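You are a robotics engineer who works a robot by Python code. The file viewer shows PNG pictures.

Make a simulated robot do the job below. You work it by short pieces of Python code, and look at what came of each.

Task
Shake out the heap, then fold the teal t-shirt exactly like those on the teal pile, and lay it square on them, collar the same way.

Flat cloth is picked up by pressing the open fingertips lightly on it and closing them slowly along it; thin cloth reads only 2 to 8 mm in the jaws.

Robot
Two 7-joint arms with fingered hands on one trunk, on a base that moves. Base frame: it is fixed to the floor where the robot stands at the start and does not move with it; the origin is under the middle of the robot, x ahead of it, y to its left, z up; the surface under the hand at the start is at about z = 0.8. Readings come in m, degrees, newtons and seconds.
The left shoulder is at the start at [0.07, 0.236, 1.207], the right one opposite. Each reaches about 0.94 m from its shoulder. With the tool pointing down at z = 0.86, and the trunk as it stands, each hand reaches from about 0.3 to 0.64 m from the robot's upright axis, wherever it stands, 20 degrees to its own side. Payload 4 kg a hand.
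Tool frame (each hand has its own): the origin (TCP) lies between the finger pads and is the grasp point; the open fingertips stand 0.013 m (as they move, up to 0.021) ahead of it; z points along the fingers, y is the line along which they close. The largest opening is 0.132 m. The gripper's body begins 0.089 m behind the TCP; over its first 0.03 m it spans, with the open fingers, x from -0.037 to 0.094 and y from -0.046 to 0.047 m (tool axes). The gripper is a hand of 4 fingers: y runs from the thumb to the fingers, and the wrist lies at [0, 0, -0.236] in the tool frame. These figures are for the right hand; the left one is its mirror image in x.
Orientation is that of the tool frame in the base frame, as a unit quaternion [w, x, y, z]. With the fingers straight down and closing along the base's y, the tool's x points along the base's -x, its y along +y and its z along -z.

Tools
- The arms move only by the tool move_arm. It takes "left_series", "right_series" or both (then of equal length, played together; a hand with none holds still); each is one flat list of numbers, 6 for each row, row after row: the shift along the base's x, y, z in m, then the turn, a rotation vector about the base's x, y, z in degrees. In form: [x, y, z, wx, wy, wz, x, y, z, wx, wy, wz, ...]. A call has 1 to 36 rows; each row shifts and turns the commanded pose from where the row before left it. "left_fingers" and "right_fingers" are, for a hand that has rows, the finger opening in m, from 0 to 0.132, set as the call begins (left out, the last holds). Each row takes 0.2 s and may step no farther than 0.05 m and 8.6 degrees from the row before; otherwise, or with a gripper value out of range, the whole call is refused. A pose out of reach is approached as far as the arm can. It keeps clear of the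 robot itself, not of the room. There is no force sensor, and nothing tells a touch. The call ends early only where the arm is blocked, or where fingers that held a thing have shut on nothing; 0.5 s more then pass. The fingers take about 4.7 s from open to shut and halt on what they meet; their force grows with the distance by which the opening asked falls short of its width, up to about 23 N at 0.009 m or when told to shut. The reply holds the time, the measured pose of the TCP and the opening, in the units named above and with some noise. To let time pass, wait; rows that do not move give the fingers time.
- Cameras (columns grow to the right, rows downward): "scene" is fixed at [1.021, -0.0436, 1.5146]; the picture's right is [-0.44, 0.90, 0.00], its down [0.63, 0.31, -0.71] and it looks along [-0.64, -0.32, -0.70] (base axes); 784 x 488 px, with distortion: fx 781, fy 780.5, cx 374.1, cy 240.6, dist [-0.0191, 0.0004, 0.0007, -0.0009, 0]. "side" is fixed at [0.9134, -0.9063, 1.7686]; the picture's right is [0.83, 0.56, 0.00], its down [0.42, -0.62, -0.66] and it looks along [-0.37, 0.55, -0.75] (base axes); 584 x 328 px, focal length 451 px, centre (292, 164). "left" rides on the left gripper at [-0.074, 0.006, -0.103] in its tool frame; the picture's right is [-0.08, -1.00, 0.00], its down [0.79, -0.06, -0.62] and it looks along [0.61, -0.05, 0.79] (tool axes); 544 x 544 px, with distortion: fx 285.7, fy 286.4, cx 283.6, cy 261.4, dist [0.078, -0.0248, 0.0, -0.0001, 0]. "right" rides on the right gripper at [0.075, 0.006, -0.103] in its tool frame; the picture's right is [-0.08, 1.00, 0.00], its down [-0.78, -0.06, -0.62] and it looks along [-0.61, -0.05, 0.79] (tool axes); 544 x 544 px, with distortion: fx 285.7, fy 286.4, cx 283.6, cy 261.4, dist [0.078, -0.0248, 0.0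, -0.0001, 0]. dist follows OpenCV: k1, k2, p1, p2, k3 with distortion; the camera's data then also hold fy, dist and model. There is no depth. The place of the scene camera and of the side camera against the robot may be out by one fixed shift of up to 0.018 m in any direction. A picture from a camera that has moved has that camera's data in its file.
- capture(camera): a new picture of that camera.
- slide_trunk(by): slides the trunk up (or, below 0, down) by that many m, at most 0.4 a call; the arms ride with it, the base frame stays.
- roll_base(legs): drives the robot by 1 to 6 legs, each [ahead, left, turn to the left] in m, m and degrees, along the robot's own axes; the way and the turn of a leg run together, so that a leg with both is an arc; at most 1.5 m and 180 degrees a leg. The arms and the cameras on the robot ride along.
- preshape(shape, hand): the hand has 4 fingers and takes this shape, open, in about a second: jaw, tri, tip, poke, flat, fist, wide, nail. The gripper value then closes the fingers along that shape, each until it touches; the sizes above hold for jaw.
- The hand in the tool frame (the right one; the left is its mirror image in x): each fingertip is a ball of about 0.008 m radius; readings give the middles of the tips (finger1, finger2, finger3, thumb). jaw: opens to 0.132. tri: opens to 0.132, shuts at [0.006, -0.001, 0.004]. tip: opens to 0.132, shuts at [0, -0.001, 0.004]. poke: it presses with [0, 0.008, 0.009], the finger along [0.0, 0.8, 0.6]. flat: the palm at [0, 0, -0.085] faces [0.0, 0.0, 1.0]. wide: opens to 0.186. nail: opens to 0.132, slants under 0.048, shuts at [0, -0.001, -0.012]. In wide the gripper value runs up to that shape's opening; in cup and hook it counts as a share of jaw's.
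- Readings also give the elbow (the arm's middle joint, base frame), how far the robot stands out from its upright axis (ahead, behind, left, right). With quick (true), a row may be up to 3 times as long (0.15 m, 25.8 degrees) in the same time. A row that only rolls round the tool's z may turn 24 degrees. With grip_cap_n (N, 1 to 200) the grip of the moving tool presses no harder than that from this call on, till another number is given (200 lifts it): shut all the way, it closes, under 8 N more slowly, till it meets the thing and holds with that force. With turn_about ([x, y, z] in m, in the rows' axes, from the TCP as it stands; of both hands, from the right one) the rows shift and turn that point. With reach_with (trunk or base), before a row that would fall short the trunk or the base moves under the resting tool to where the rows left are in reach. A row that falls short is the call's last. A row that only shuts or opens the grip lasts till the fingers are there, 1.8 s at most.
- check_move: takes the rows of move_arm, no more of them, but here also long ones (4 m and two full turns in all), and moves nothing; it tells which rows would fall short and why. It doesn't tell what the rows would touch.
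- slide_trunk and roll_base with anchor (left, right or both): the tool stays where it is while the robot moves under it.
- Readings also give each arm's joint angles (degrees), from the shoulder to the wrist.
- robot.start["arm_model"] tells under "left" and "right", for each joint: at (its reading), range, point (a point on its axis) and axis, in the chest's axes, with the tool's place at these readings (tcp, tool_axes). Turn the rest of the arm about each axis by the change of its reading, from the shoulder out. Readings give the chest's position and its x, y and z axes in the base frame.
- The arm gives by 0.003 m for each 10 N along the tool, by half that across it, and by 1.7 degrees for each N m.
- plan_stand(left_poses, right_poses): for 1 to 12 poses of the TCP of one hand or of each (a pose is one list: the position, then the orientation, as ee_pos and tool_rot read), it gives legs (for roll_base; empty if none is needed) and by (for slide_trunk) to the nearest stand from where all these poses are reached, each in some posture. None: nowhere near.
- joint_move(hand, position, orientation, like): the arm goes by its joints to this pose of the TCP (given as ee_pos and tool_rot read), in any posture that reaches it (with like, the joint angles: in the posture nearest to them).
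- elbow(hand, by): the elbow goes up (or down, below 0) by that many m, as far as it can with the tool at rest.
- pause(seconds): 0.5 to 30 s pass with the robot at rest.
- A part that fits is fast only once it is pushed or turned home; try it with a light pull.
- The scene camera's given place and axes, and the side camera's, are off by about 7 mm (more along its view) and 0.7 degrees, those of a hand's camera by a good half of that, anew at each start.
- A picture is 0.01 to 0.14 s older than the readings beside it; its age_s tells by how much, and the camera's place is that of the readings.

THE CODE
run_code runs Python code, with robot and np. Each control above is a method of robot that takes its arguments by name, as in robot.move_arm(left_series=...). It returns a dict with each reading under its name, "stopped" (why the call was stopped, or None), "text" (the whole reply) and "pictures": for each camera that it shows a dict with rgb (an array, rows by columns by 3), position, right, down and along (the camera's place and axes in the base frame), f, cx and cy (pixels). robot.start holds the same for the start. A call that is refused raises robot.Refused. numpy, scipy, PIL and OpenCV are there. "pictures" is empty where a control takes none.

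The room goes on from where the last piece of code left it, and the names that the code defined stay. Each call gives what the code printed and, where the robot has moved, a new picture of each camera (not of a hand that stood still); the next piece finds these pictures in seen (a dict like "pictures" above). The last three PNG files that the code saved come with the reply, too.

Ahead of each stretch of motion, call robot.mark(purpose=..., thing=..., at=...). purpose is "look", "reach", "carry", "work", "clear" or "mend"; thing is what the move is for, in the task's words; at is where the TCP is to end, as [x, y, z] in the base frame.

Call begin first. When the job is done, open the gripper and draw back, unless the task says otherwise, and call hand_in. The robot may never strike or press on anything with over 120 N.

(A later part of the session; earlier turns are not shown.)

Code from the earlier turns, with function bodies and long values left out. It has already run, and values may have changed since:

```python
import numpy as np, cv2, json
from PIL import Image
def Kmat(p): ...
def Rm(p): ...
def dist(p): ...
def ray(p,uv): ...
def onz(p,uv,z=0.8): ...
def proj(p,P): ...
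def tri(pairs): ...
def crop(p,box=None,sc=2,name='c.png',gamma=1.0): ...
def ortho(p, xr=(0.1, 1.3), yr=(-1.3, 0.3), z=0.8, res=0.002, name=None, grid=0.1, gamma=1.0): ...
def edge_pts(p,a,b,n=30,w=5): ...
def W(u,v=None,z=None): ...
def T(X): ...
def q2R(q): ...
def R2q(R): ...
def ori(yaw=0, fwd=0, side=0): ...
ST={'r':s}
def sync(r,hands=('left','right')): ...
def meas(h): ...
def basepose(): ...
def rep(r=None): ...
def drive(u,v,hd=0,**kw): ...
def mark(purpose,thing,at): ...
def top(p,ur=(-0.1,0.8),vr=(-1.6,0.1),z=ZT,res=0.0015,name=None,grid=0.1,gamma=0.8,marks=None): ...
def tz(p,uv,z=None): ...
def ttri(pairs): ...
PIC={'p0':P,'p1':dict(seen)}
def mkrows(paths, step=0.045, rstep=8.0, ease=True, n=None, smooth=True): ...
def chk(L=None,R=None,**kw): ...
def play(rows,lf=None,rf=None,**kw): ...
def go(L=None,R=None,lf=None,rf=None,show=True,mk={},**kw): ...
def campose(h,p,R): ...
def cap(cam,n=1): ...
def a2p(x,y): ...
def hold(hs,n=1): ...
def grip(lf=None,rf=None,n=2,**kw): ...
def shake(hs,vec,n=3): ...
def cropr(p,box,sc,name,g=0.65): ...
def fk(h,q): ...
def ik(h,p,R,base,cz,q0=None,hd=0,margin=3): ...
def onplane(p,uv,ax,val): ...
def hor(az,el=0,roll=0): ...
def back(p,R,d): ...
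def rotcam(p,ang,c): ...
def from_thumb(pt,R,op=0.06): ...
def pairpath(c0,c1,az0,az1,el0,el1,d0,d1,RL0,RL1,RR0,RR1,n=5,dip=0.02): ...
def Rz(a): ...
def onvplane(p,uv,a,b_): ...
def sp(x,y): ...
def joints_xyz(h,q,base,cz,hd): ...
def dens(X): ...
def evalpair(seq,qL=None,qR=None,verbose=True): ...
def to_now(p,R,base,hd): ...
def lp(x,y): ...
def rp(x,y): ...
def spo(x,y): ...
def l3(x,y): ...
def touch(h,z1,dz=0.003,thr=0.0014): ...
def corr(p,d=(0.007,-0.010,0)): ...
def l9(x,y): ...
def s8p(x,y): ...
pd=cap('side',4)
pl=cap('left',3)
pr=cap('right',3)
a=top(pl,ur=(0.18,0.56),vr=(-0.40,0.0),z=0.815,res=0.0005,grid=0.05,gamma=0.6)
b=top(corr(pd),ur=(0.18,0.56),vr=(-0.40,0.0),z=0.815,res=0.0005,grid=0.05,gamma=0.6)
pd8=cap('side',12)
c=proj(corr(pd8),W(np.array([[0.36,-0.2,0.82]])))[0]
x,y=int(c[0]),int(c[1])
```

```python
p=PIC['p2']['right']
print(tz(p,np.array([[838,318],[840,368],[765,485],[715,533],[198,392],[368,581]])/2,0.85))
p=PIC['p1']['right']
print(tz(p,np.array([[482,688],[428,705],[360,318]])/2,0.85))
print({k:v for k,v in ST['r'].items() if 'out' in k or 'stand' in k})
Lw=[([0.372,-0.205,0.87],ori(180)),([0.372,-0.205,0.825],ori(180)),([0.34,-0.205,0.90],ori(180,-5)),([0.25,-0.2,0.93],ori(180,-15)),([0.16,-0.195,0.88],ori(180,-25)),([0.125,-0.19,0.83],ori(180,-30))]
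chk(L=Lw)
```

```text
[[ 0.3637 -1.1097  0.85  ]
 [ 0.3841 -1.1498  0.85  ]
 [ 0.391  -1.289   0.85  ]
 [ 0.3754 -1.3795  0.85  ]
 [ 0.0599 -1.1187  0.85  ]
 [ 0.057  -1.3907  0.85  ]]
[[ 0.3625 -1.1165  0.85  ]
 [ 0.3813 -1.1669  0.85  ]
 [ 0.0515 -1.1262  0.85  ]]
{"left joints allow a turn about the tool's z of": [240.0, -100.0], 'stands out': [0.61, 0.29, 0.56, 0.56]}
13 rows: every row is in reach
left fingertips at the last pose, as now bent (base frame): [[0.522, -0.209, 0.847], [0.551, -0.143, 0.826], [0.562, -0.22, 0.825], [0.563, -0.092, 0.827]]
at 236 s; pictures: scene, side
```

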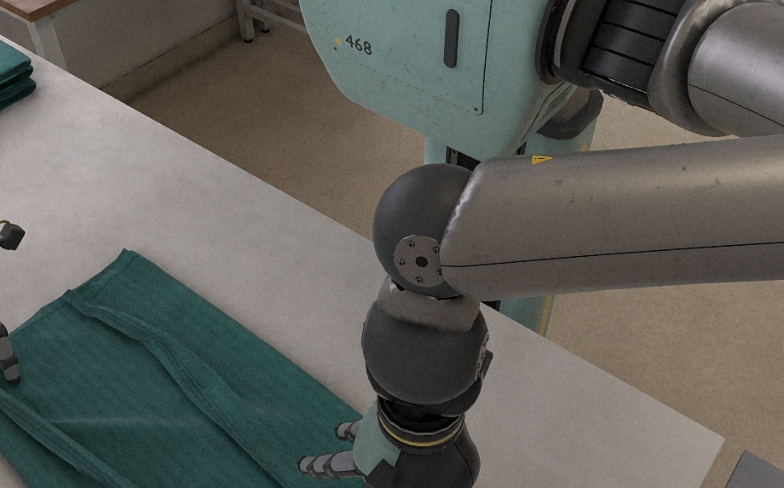

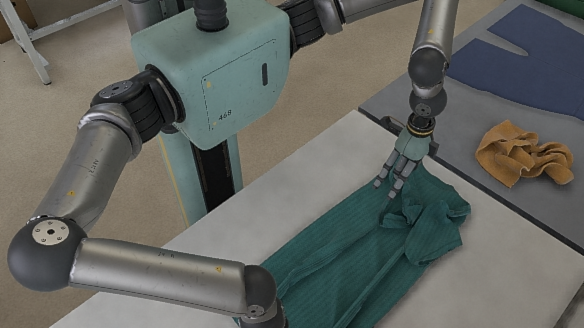

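```python
mark('reach','near sleeve of the teal t-shirt',[0.372,-0.203,0.824])
go(L=[([0.366,-0.2,0.875],ori(180)),([0.372,-0.203,0.848],ori(180))],lf=0.046)
pl=cap('left',3); pd=cap('side',4)
cropr(pl,(80,100,460,340),3,'a.png',0.6)
a=top(pl,ur=(0.25,0.50),vr=(-0.35,-0.05),z=0.828,res=0.0004,grid=0.05,gamma=0.6,name='b.png')
print(np.array([T(x) for x in ST['r']['left_fingertips']]))
```

```text
t 236.9 stopped None base (array([-0.1225, -0.4277]), np.float64(-0.34999999999999964)) chest z 1.1684
left [ 0.3723 -0.203   0.8481] z [-0.    0.01 -1.  ] y [-0.01 -1.   -0.01] open 0.0466 q [113.3, 40.5, -123.2, 111.4, -67.6, 9.8, 67.7] elb [0.21 0.01 1.26]
right [ 0.4466 -0.7155  0.8258] z [ 0.21 -0.   -0.98] y [-0.  1. -0.] open 0.0 q [107.6, 47.9, -121.3, 104.0, -62.5, -3.0, 54.1] elb [ 0.19 -0.9   1.23]
[[-0.4874 -0.0994 -0.0061]
 [-0.4529 -0.1576  0.0053]
 [-0.4439 -0.0885 -0.0078]
 [-0.439  -0.2207  0.0032]]
at 237 s; pictures: scene, left, side, a.png, b.png
```

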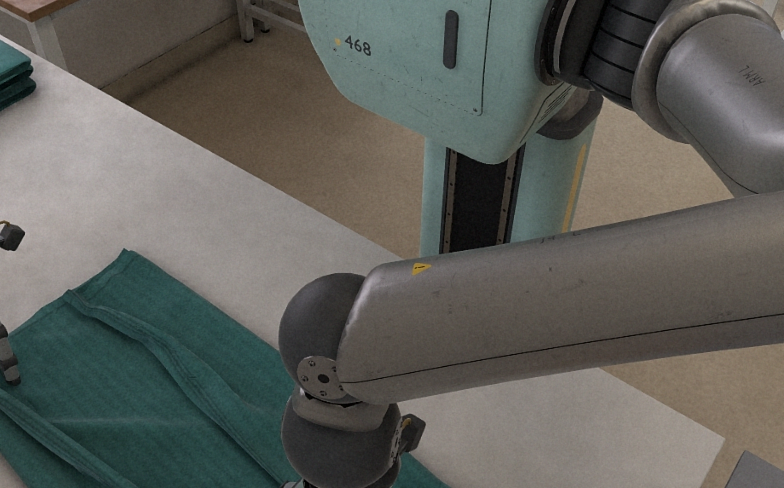

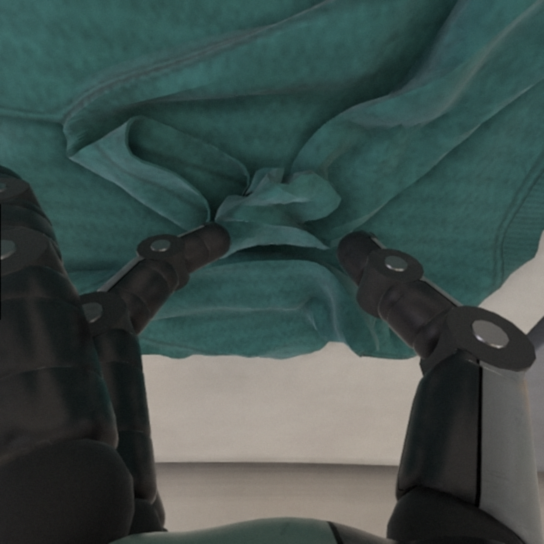

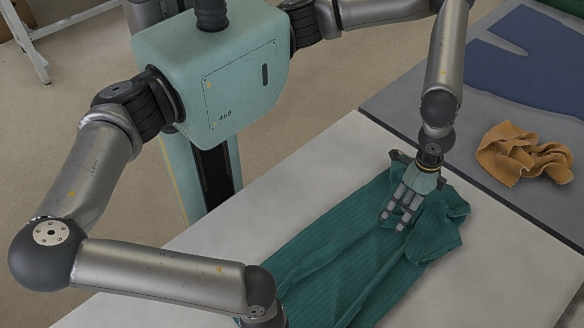

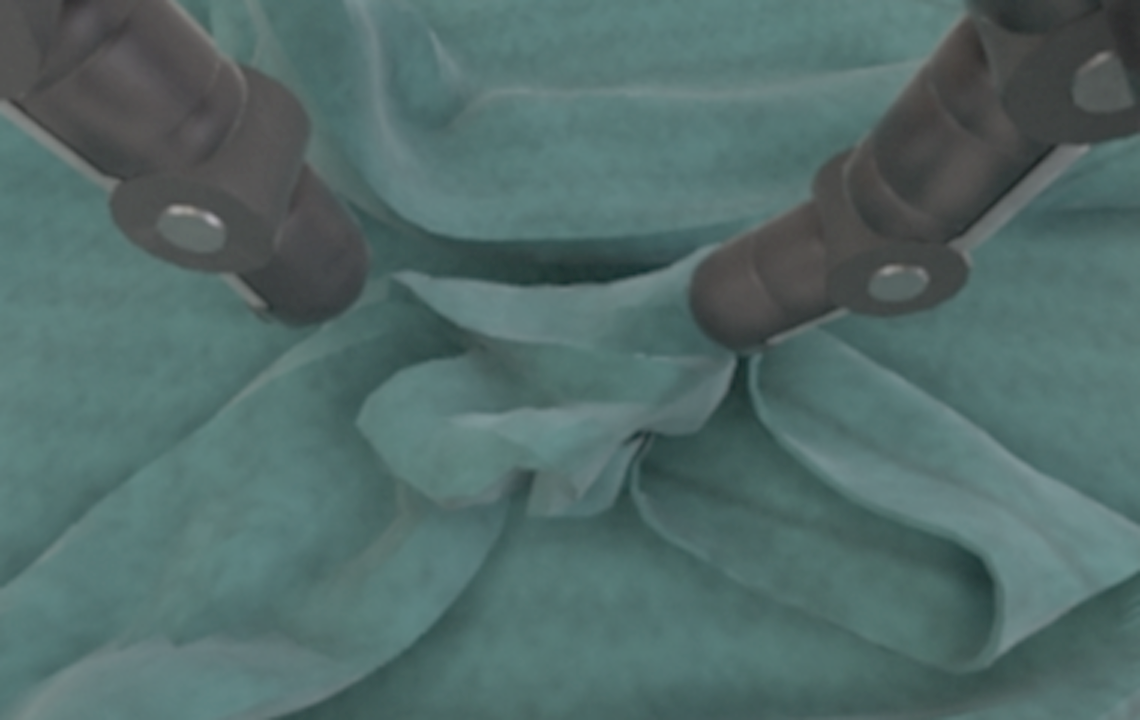

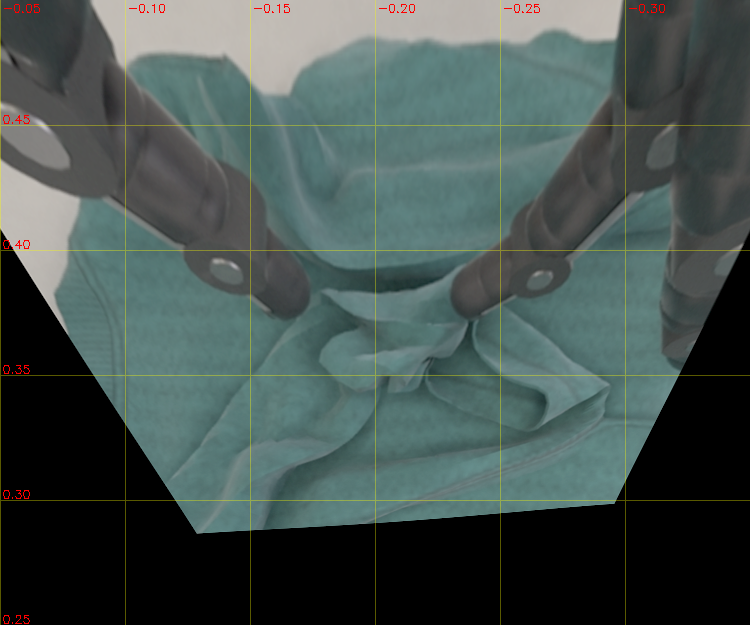

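```python
go(L=[([0.364,-0.206,0.826],ori(180))],show=False)
grip(lf=0.0,n=1)
mark('work','near sleeve of the teal t-shirt',[0.33,-0.2,0.91])
go(L=[([0.362,-0.205,0.87],ori(180)),([0.335,-0.2,0.915],ori(180,-6))])
pl=cap('left',3); pd=cap('side',6)
cropr(pl,(0,0,544,400),2,'a.png',0.6)
crop(pd,(330,130,490,270),6,'b.png',0.6)
```

```text
left open 0.0 [[-0.0227, 0.0931, -0.004], [0.0, 0.0058, 0.0069], [0.0227, 0.0934, -0.0044], [-0.0003, -0.0135, 0.0051]] dz [-0.0002 -0.0003  0.0005]
t 240.4
t 241.5 stopped None base (array([-0.1225, -0.4277]), np.float64(-0.34999999999999964)) chest z 1.1687
left [ 0.3345 -0.2001  0.9153] z [-0.1  -0.   -0.99] y [-0. -1.  0.] open 0.0 q [122.2, 42.2, -121.9, 115.5, -73.9, 22.5, 68.7] elb [0.19 0.02 1.3 ]
right [ 0.4464 -0.7154  0.8266] z [ 0.21 -0.   -0.98] y [-0.  1. -0.] open 0.0 q [107.5, 47.9, -121.3, 103.9, -62.5, -2.9, 54.0] elb [ 0.19 -0.9   1.23]
at 242 s; pictures: scene, left, side, a.png, b.png
```

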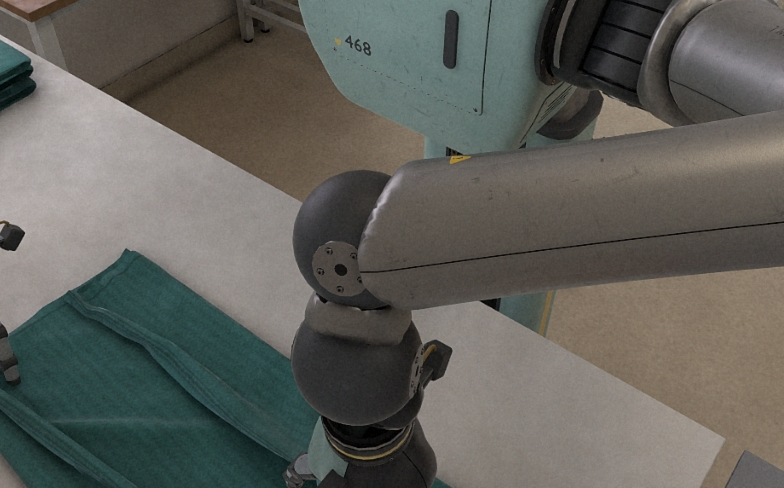

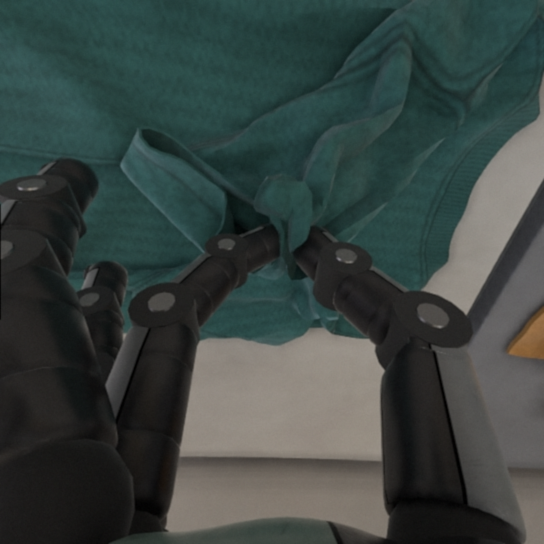

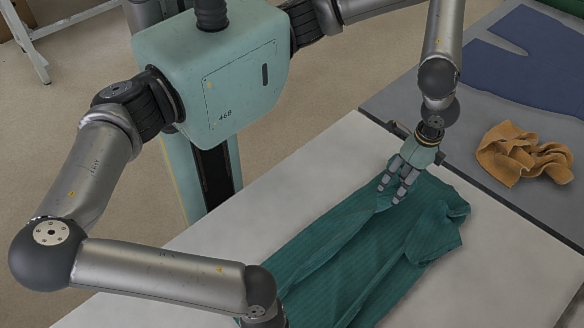

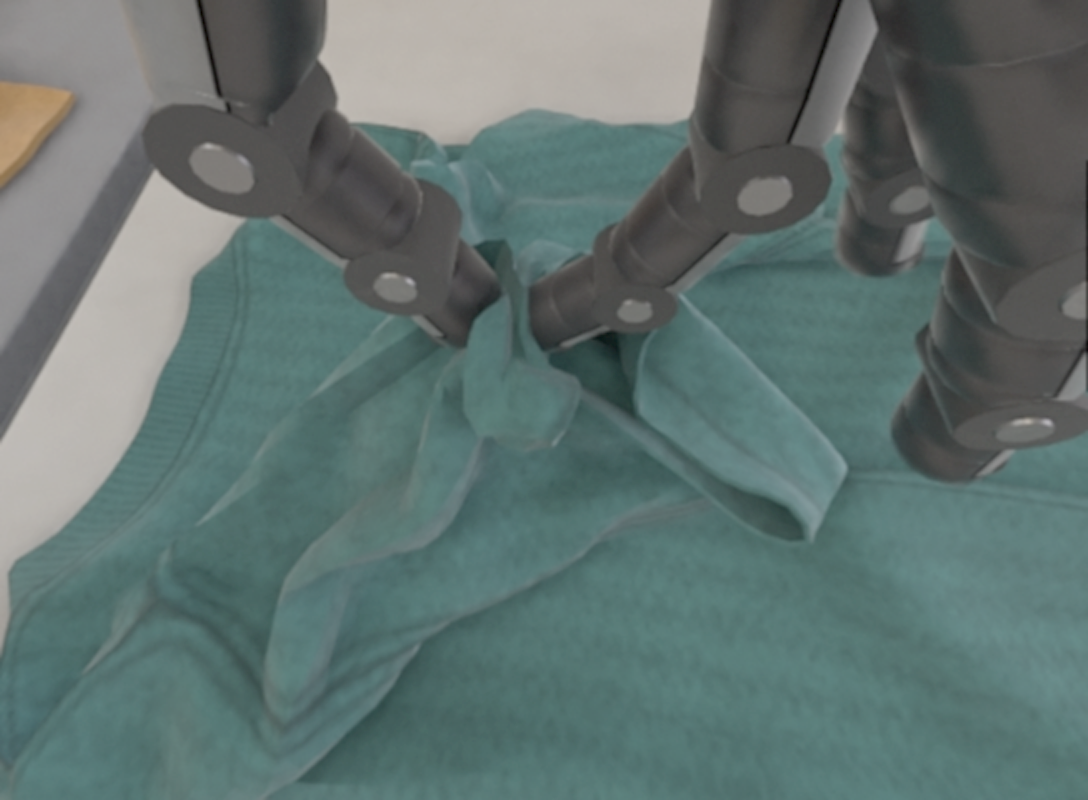

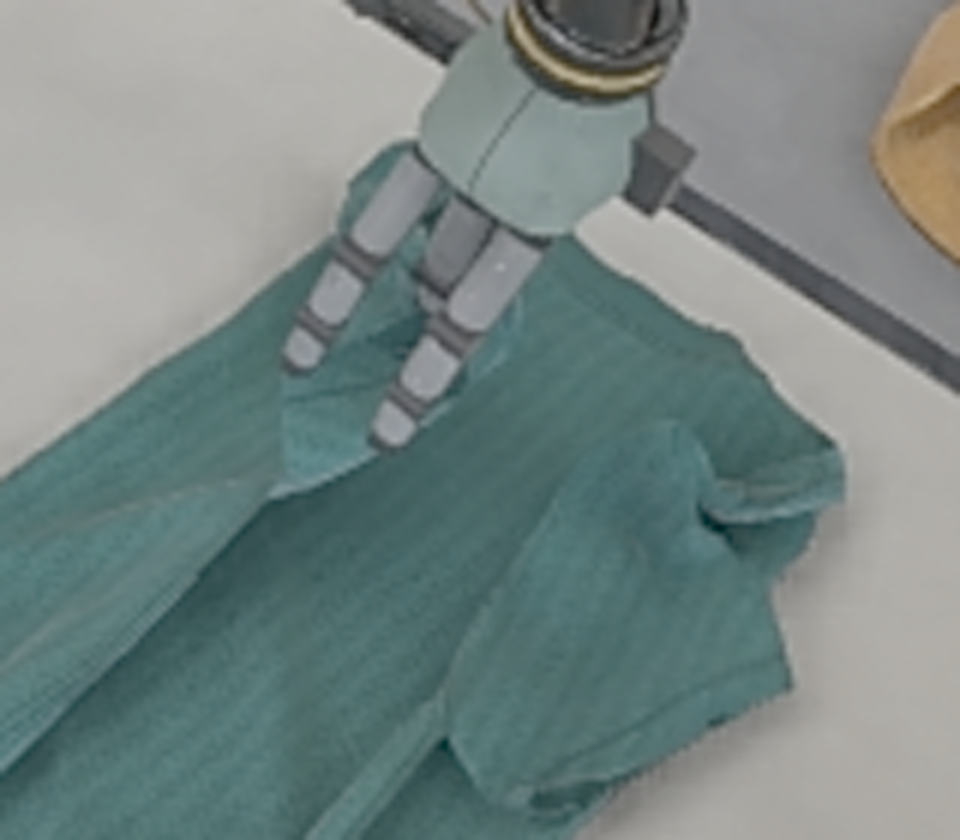

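```python
mark('work','near sleeve of the teal t-shirt',[0.135,-0.2,0.83])
go(L=[([0.29,-0.197,0.935],ori(180,-12)),([0.22,-0.195,0.925],ori(180,-19)),([0.165,-0.195,0.885],ori(180,-25)),([0.135,-0.195,0.838],ori(180,-28))])
pl=cap('left',3); pd=cap('side',6); ps=cap('scene',3)
cropr(pl,(0,0,544,400),2,'a.png',0.6)
top(corr(pd),ur=(0.05,0.6),vr=(-0.6,0.02),z=0.81,res=0.0007,grid=0.05,gamma=0.6,name='b.png');
```

```text
t 243.5 stopped None base (array([-0.1225, -0.4277]), np.float64(-0.34999999999999964)) chest z 1.1694
left [ 0.1345 -0.1948  0.8384] z [-0.47  0.   -0.88] y [-0. -1. -0.] open 0.0 q [113.0, 47.4, -128.7, 135.1, -68.5, 24.0, 81.1] elb [0.19 0.05 1.25]
right [ 0.4468 -0.7152  0.8264] z [ 0.21 -0.   -0.98] y [-0.  1. -0.] open 0.0 q [107.4, 47.9, -121.4, 103.9, -62.4, -3.0, 54.0] elb [ 0.19 -0.9   1.23]
at 244 s; pictures: scene, left, side, a.png, b.png
```

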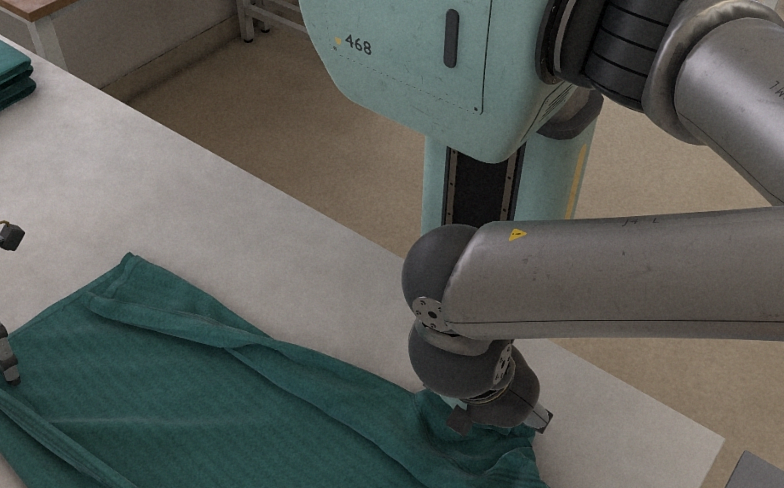

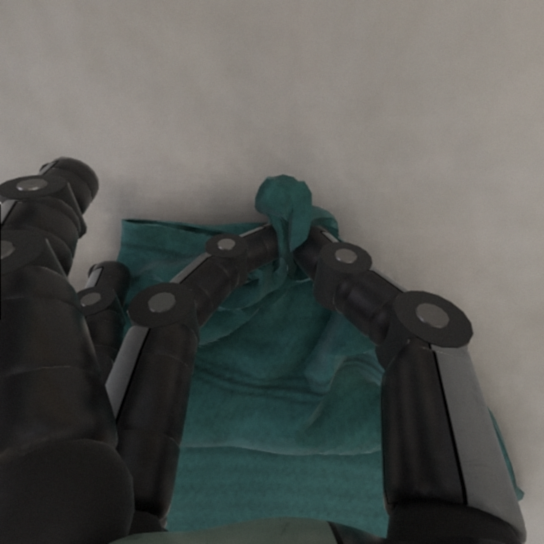

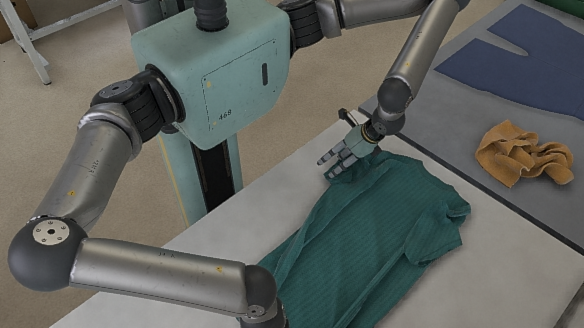

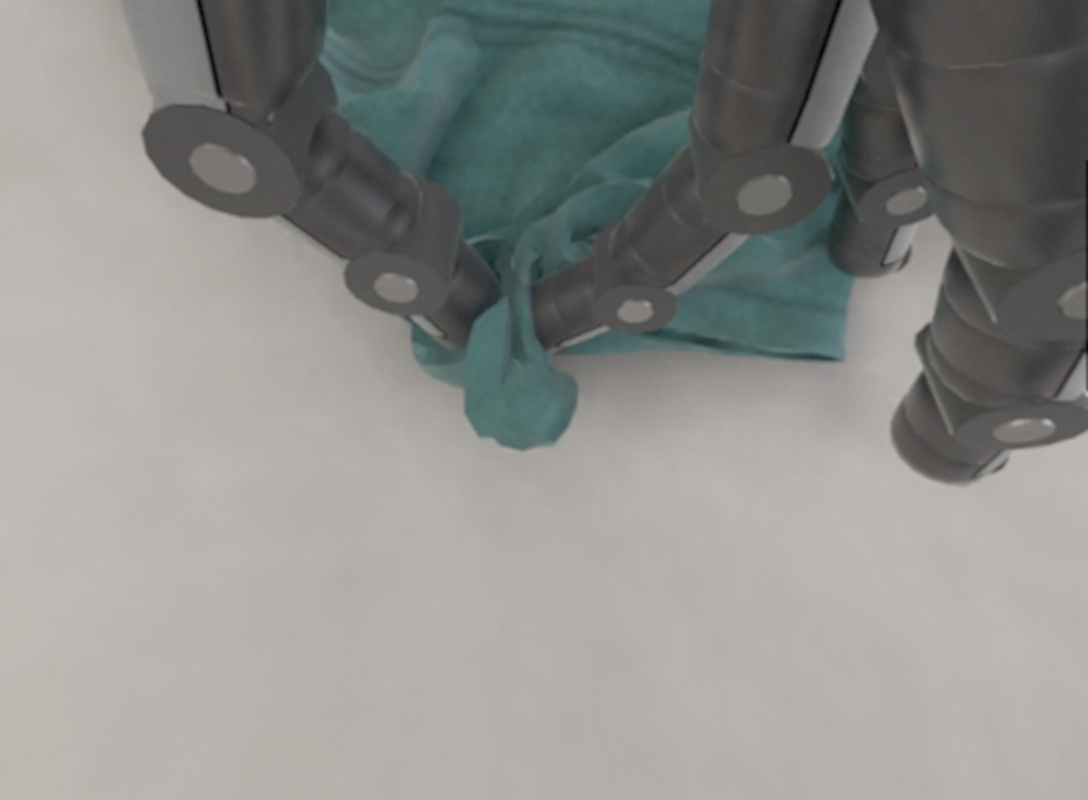

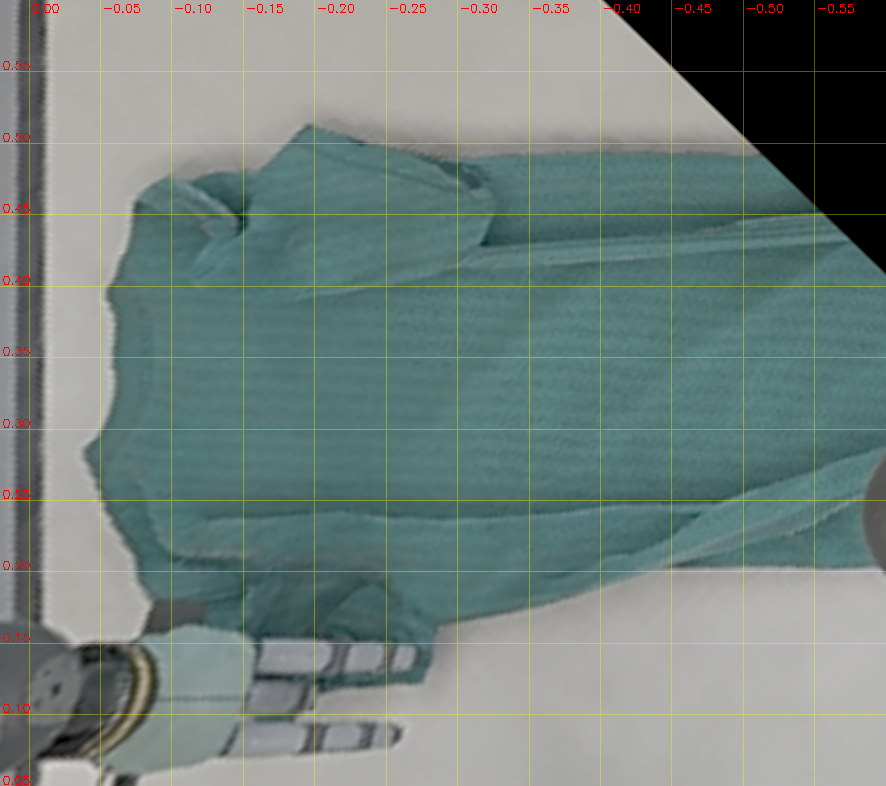

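```python
go(L=[([0.133,-0.195,0.826],ori(180,-28))],show=False)
mark('clear','near sleeve of the teal t-shirt',[0.16,-0.195,0.89])
grip(lf=0.036,n=1)
mark('reach','far sleeve of the teal t-shirt',[0.497,-0.198,0.816])
go(L=[([0.155,-0.195,0.885],ori(180,-24)),([0.30,-0.197,0.91],ori(180,-10)),([0.45,-0.198,0.885],ori(180,0)),([0.492,-0.198,0.85],ori(180,0))])
pl=cap('left',3); pd=cap('side',6); ps=cap('scene',3)
top(pl,ur=(0.38,0.58),vr=(-0.35,-0.05),z=0.81,res=0.0004,grid=0.05,gamma=0.6,name='a.png')
top(corr(pd),ur=(0.05,0.6),vr=(-0.6,0.02),z=0.81,res=0.0007,grid=0.05,gamma=0.6,name='b.png');
```

```text
left open 0.0381 [[-0.0225, 0.1024, -0.0125], [0.0, 0.0277, 0.0054], [0.0226, 0.1023, -0.0122], [0.0002, -0.0274, 0.0045]] dz [-0.0003  0.0001  0.0006]
t 245.6
t 248.4 stopped None base (array([-0.1225, -0.4277]), np.float64(-0.34999999999999964)) chest z 1.1693
left [ 0.4919 -0.1985  0.8493] z [-0. -0. -1.] y [ 0. -1.  0.] open 0.0355 q [108.7, 28.0, -125.1, 80.9, -66.7, 20.3, 52.2] elb [ 0.26 -0.05  1.25]
right [ 0.4468 -0.7153  0.8264] z [ 0.21 -0.   -0.98] y [-0.  1. -0.] open 0.0 q [107.5, 48.0, -121.4, 104.1, -62.4, -3.1, 54.1] elb [ 0.19 -0.9   1.23]
at 248 s; pictures: scene, left, side, a.png, b.png
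```

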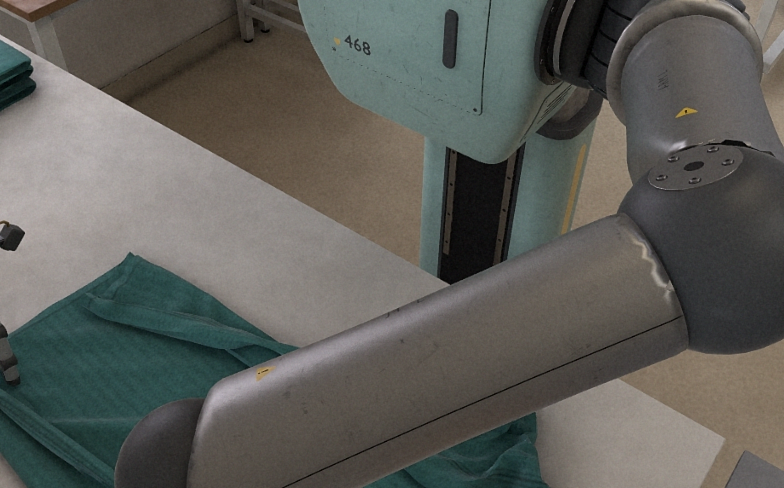

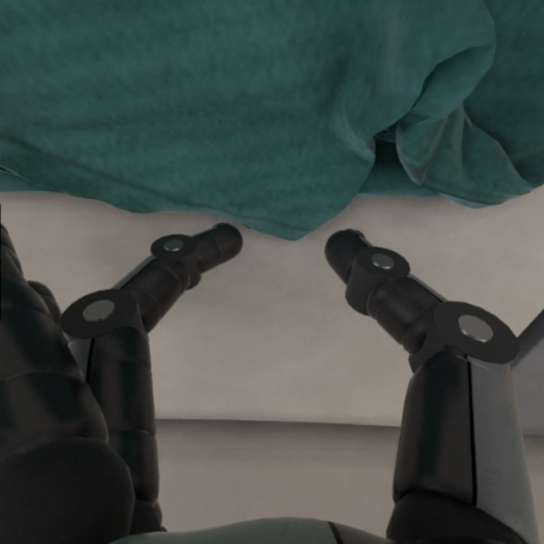

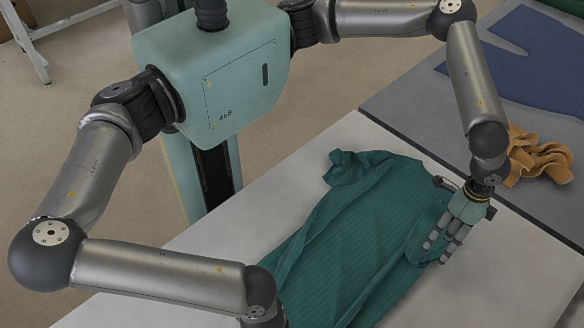

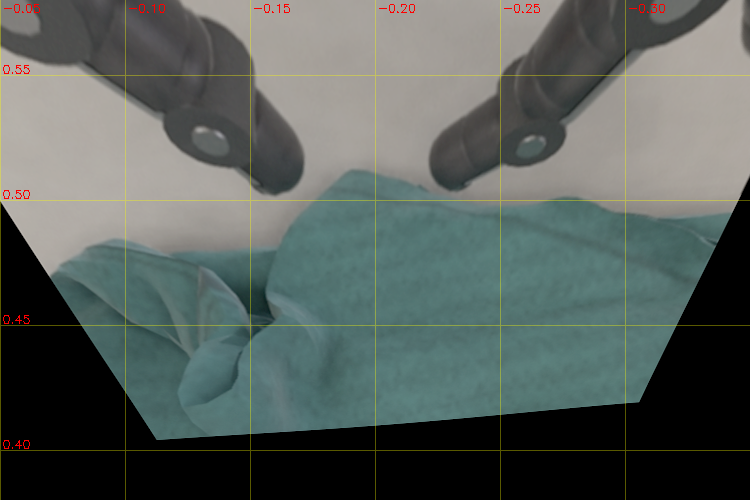

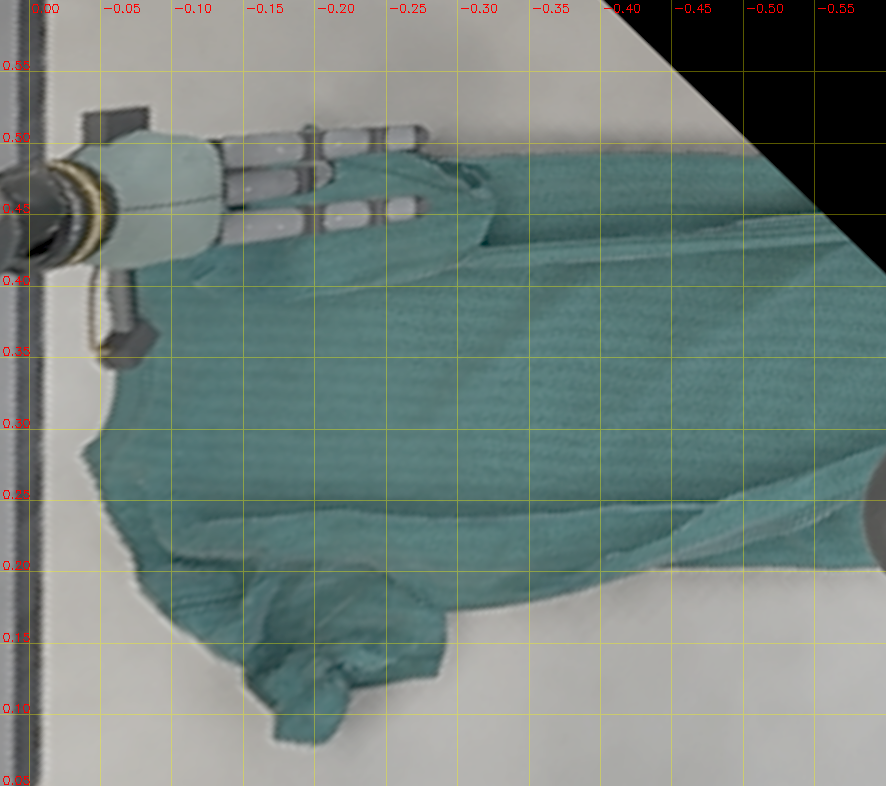

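```python
go(L=[([0.496,-0.195,0.815],ori(180))],show=False)
grip(lf=0.0,n=1)
mark('work','far sleeve of the teal t-shirt',[0.295,-0.21,0.83])
go(L=[([0.487,-0.196,0.86],ori(180)),([0.45,-0.198,0.90],ori(180)),([0.40,-0.2,0.915],ori(180))])
pl=cap('left',3); pd=cap('side',6)
cropr(pl,(0,0,544,400),2,'a.png',0.6)
crop(pd,(330,130,490,290),6,'b.png',0.6)
```

```text
left open 0.0 [[-0.0232, 0.0911, -0.0027], [-0.0003, 0.0099, 0.0071], [0.0236, 0.088, -0.0016], [0.0007, -0.0076, 0.0049]] dz [ 0.0005 -0.0006  0.0002]
t 251.9
t 253.4 stopped None base (array([-0.1225, -0.4277]), np.float64(-0.34999999999999964)) chest z 1.1701
left [ 0.3999 -0.2002  0.9153] z [ 0. -0. -1.] y [ 0. -1.  0.] open 0.0 q [118.3, 39.7, -119.3, 105.9, -73.9, 17.6, 63.7] elb [0.21 0.01 1.29]
right [ 0.4467 -0.7153  0.8264] z [ 0.21 -0.   -0.98] y [-0.  1. -0.] open 0.0 q [107.4, 47.9, -121.4, 103.9, -62.3, -3.0, 54.0] elb [ 0.19 -0.9   1.23]
at 254 s; pictures: scene, left, side, a.png, b.png
```

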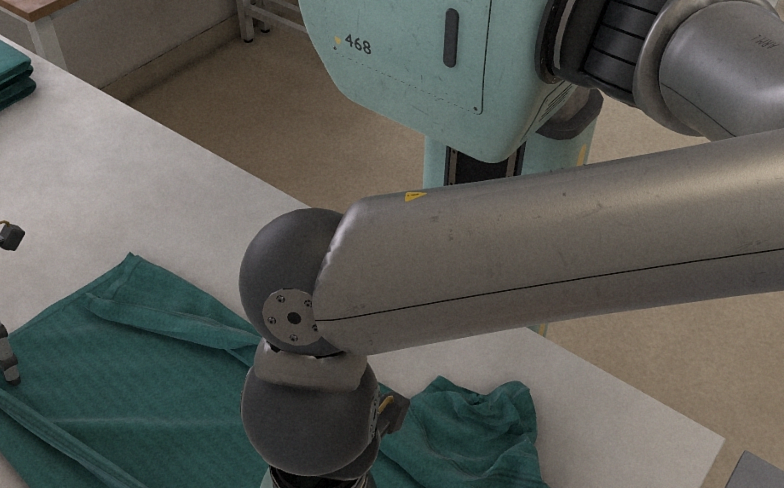

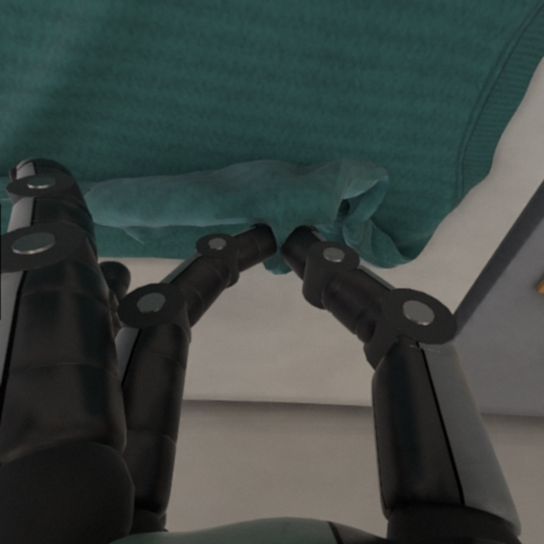

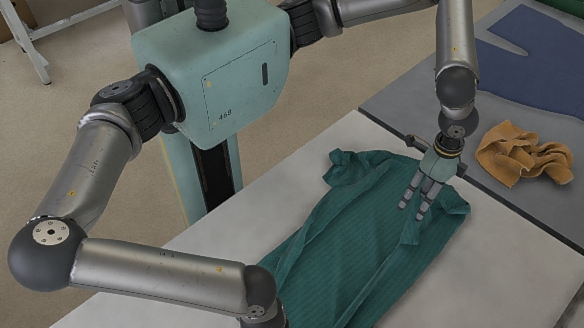

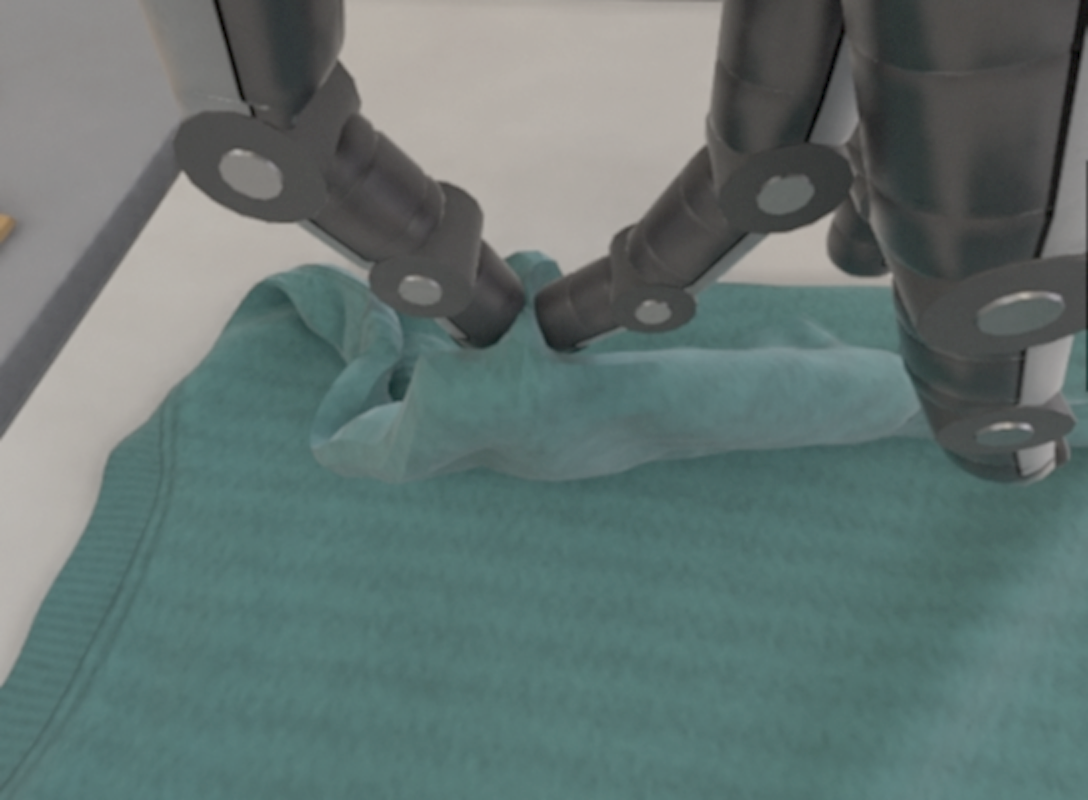

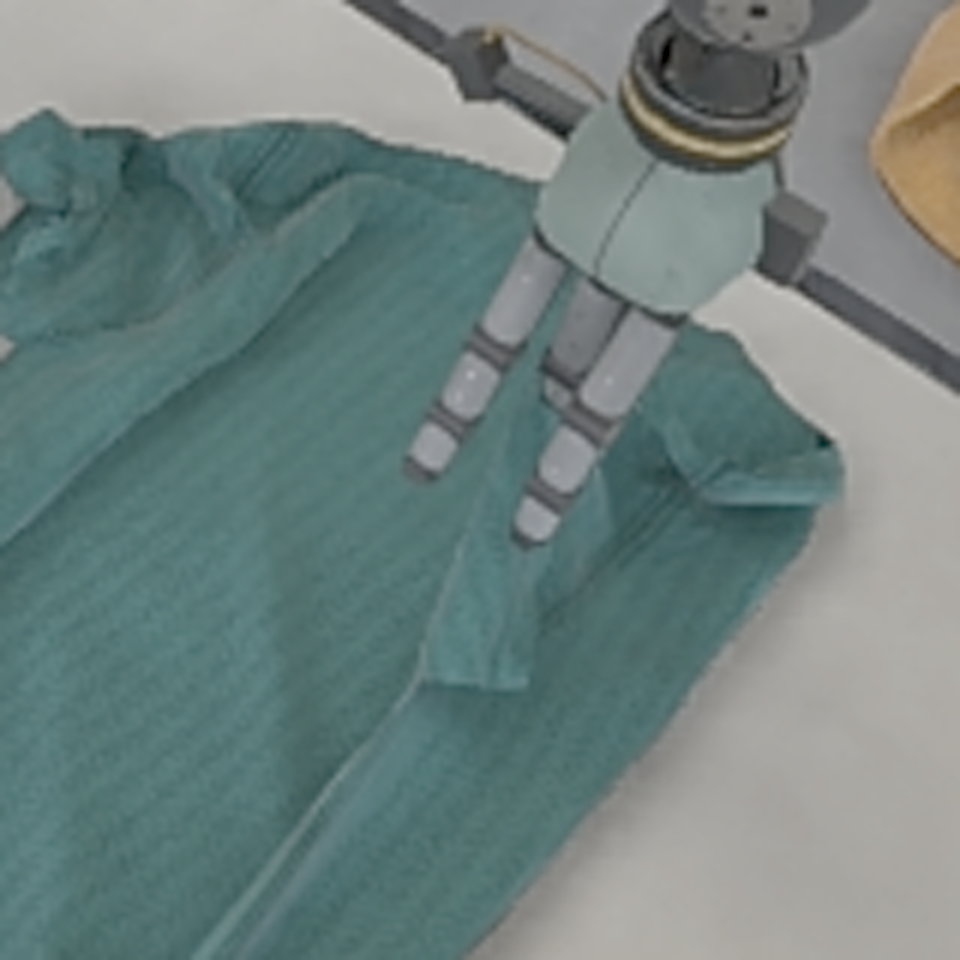

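```python
Lw=[([0.35,-0.203,0.895],ori(180,8)),([0.31,-0.207,0.86],ori(180,15)),([0.287,-0.21,0.832],ori(180,20))]
r=chk(L=Lw)
if 'every row is in reach' in r['text']:
    go(L=Lw)
pl=cap('left',3); pd=cap('side',6)
cropr(pl,(0,0,544,450),2,'a.png',0.6)
top(corr(pd),ur=(0.05,0.6),vr=(-0.6,0.02),z=0.81,res=0.0007,grid=0.05,gamma=0.6,name='b.png');
```

```text
4 rows: every row is in reach
left fingertips at the last pose, as now bent (base frame): [[0.675, -0.249, 0.822], [0.713, -0.182, 0.825], [0.719, -0.252, 0.836], [0.716, -0.164, 0.827]]
t 255.3 stopped None base (array([-0.1225, -0.4277]), np.float64(-0.34999999999999964)) chest z 1.1689
left [ 0.2867 -0.2107  0.8316] z [ 0.34 -0.   -0.94] y [-0.01 -1.   -0.  ] open 0.0 q [112.2, 48.1, -126.0, 142.8, -66.3, -25.7, 88.7] elb [0.19 0.05 1.25]
right [ 0.4468 -0.7152  0.8264] z [ 0.21 -0.   -0.98] y [-0.  1. -0.] open 0.0 q [107.5, 47.9, -121.3, 103.9, -62.4, -2.9, 54.0] elb [ 0.19 -0.9   1.23]
at 256 s; pictures: scene, left, side, a.png, b.png
```

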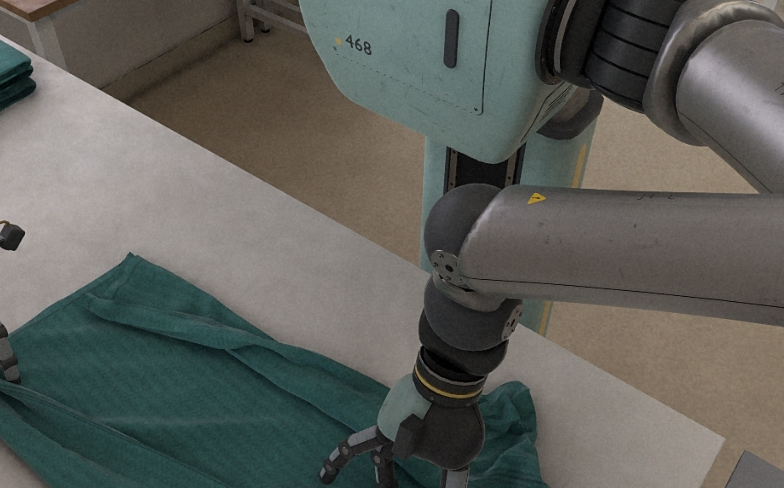

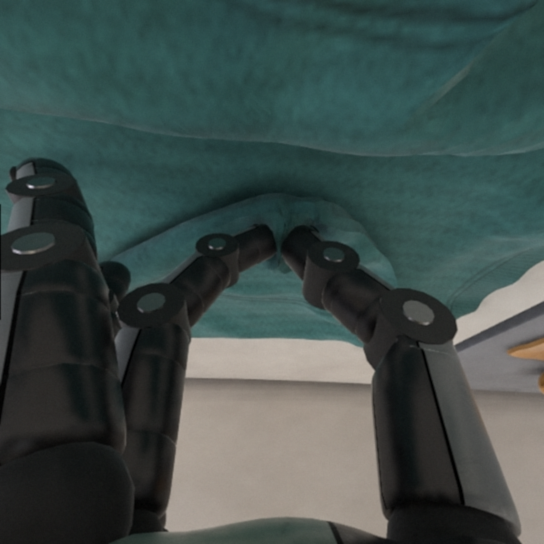

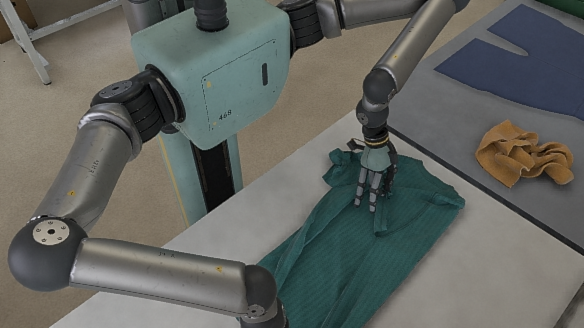

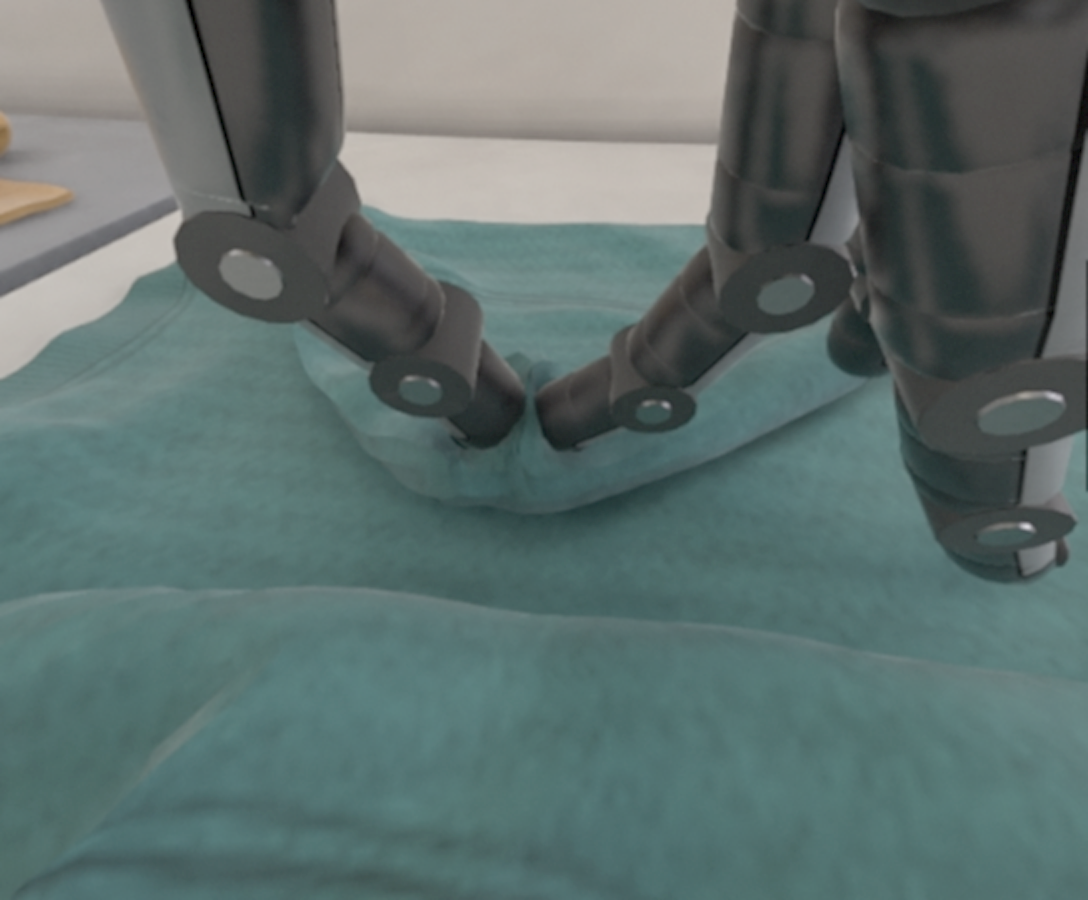

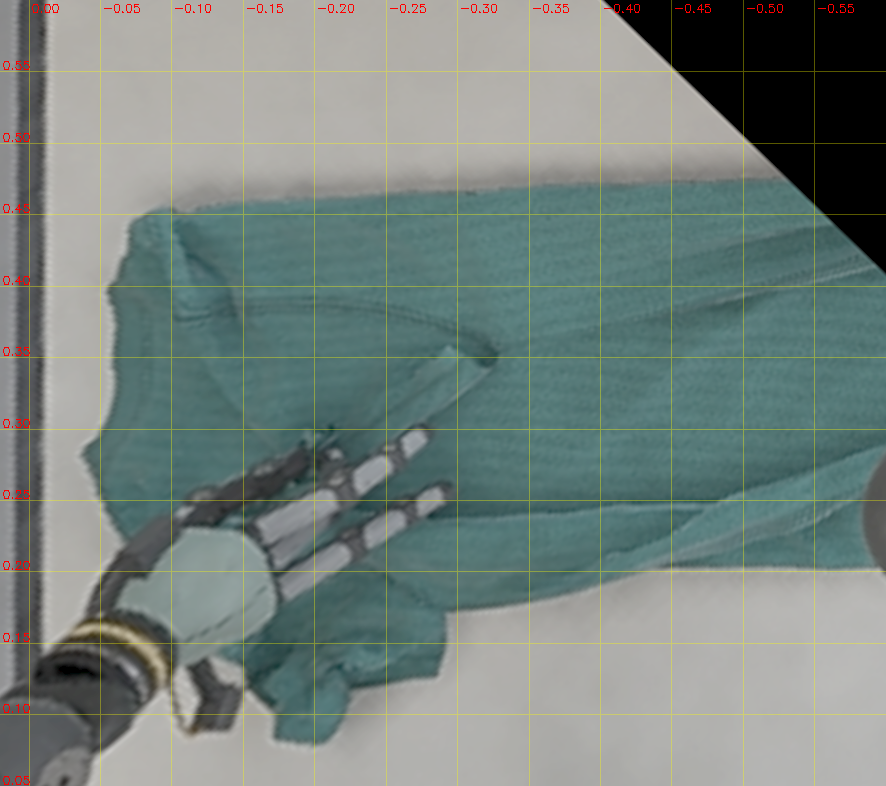

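```python
mark('mend','far side fold of the teal t-shirt',[0.33,-0.205,0.835])
Lw=[([0.33,-0.207,0.91],ori(180,15)),([0.40,-0.203,0.965],ori(180,15)),([0.47,-0.2,0.975],ori(180,15))]
go(L=Lw)
pl=cap('left',3); pd=cap('side',6)
cropr(pl,(0,0,544,450),2,'a.png',0.6)
top(corr(pd),ur=(0.05,0.6),vr=(-0.6,0.02),z=0.81,res=0.0007,grid=0.05,gamma=0.6,name='b.png');
```

```text
t 257.4 stopped None base (array([-0.1225, -0.4277]), np.float64(-0.34999999999999964)) chest z 1.1694
left [ 0.4695 -0.1998  0.9745] z [ 0.25  0.01 -0.97] y [-0.01 -1.   -0.01] open 0.0 q [123.7, 39.6, -118.3, 103.9, -71.3, 10.0, 62.1] elb [0.19 0.01 1.32]
right [ 0.4468 -0.7152  0.8266] z [ 0.21 -0.   -0.98] y [-0.  1. -0.] open 0.0 q [107.5, 47.9, -121.3, 104.0, -62.4, -3.0, 54.1] elb [ 0.19 -0.9   1.23]
at 258 s; pictures: scene, left, side, a.png, b.png
```

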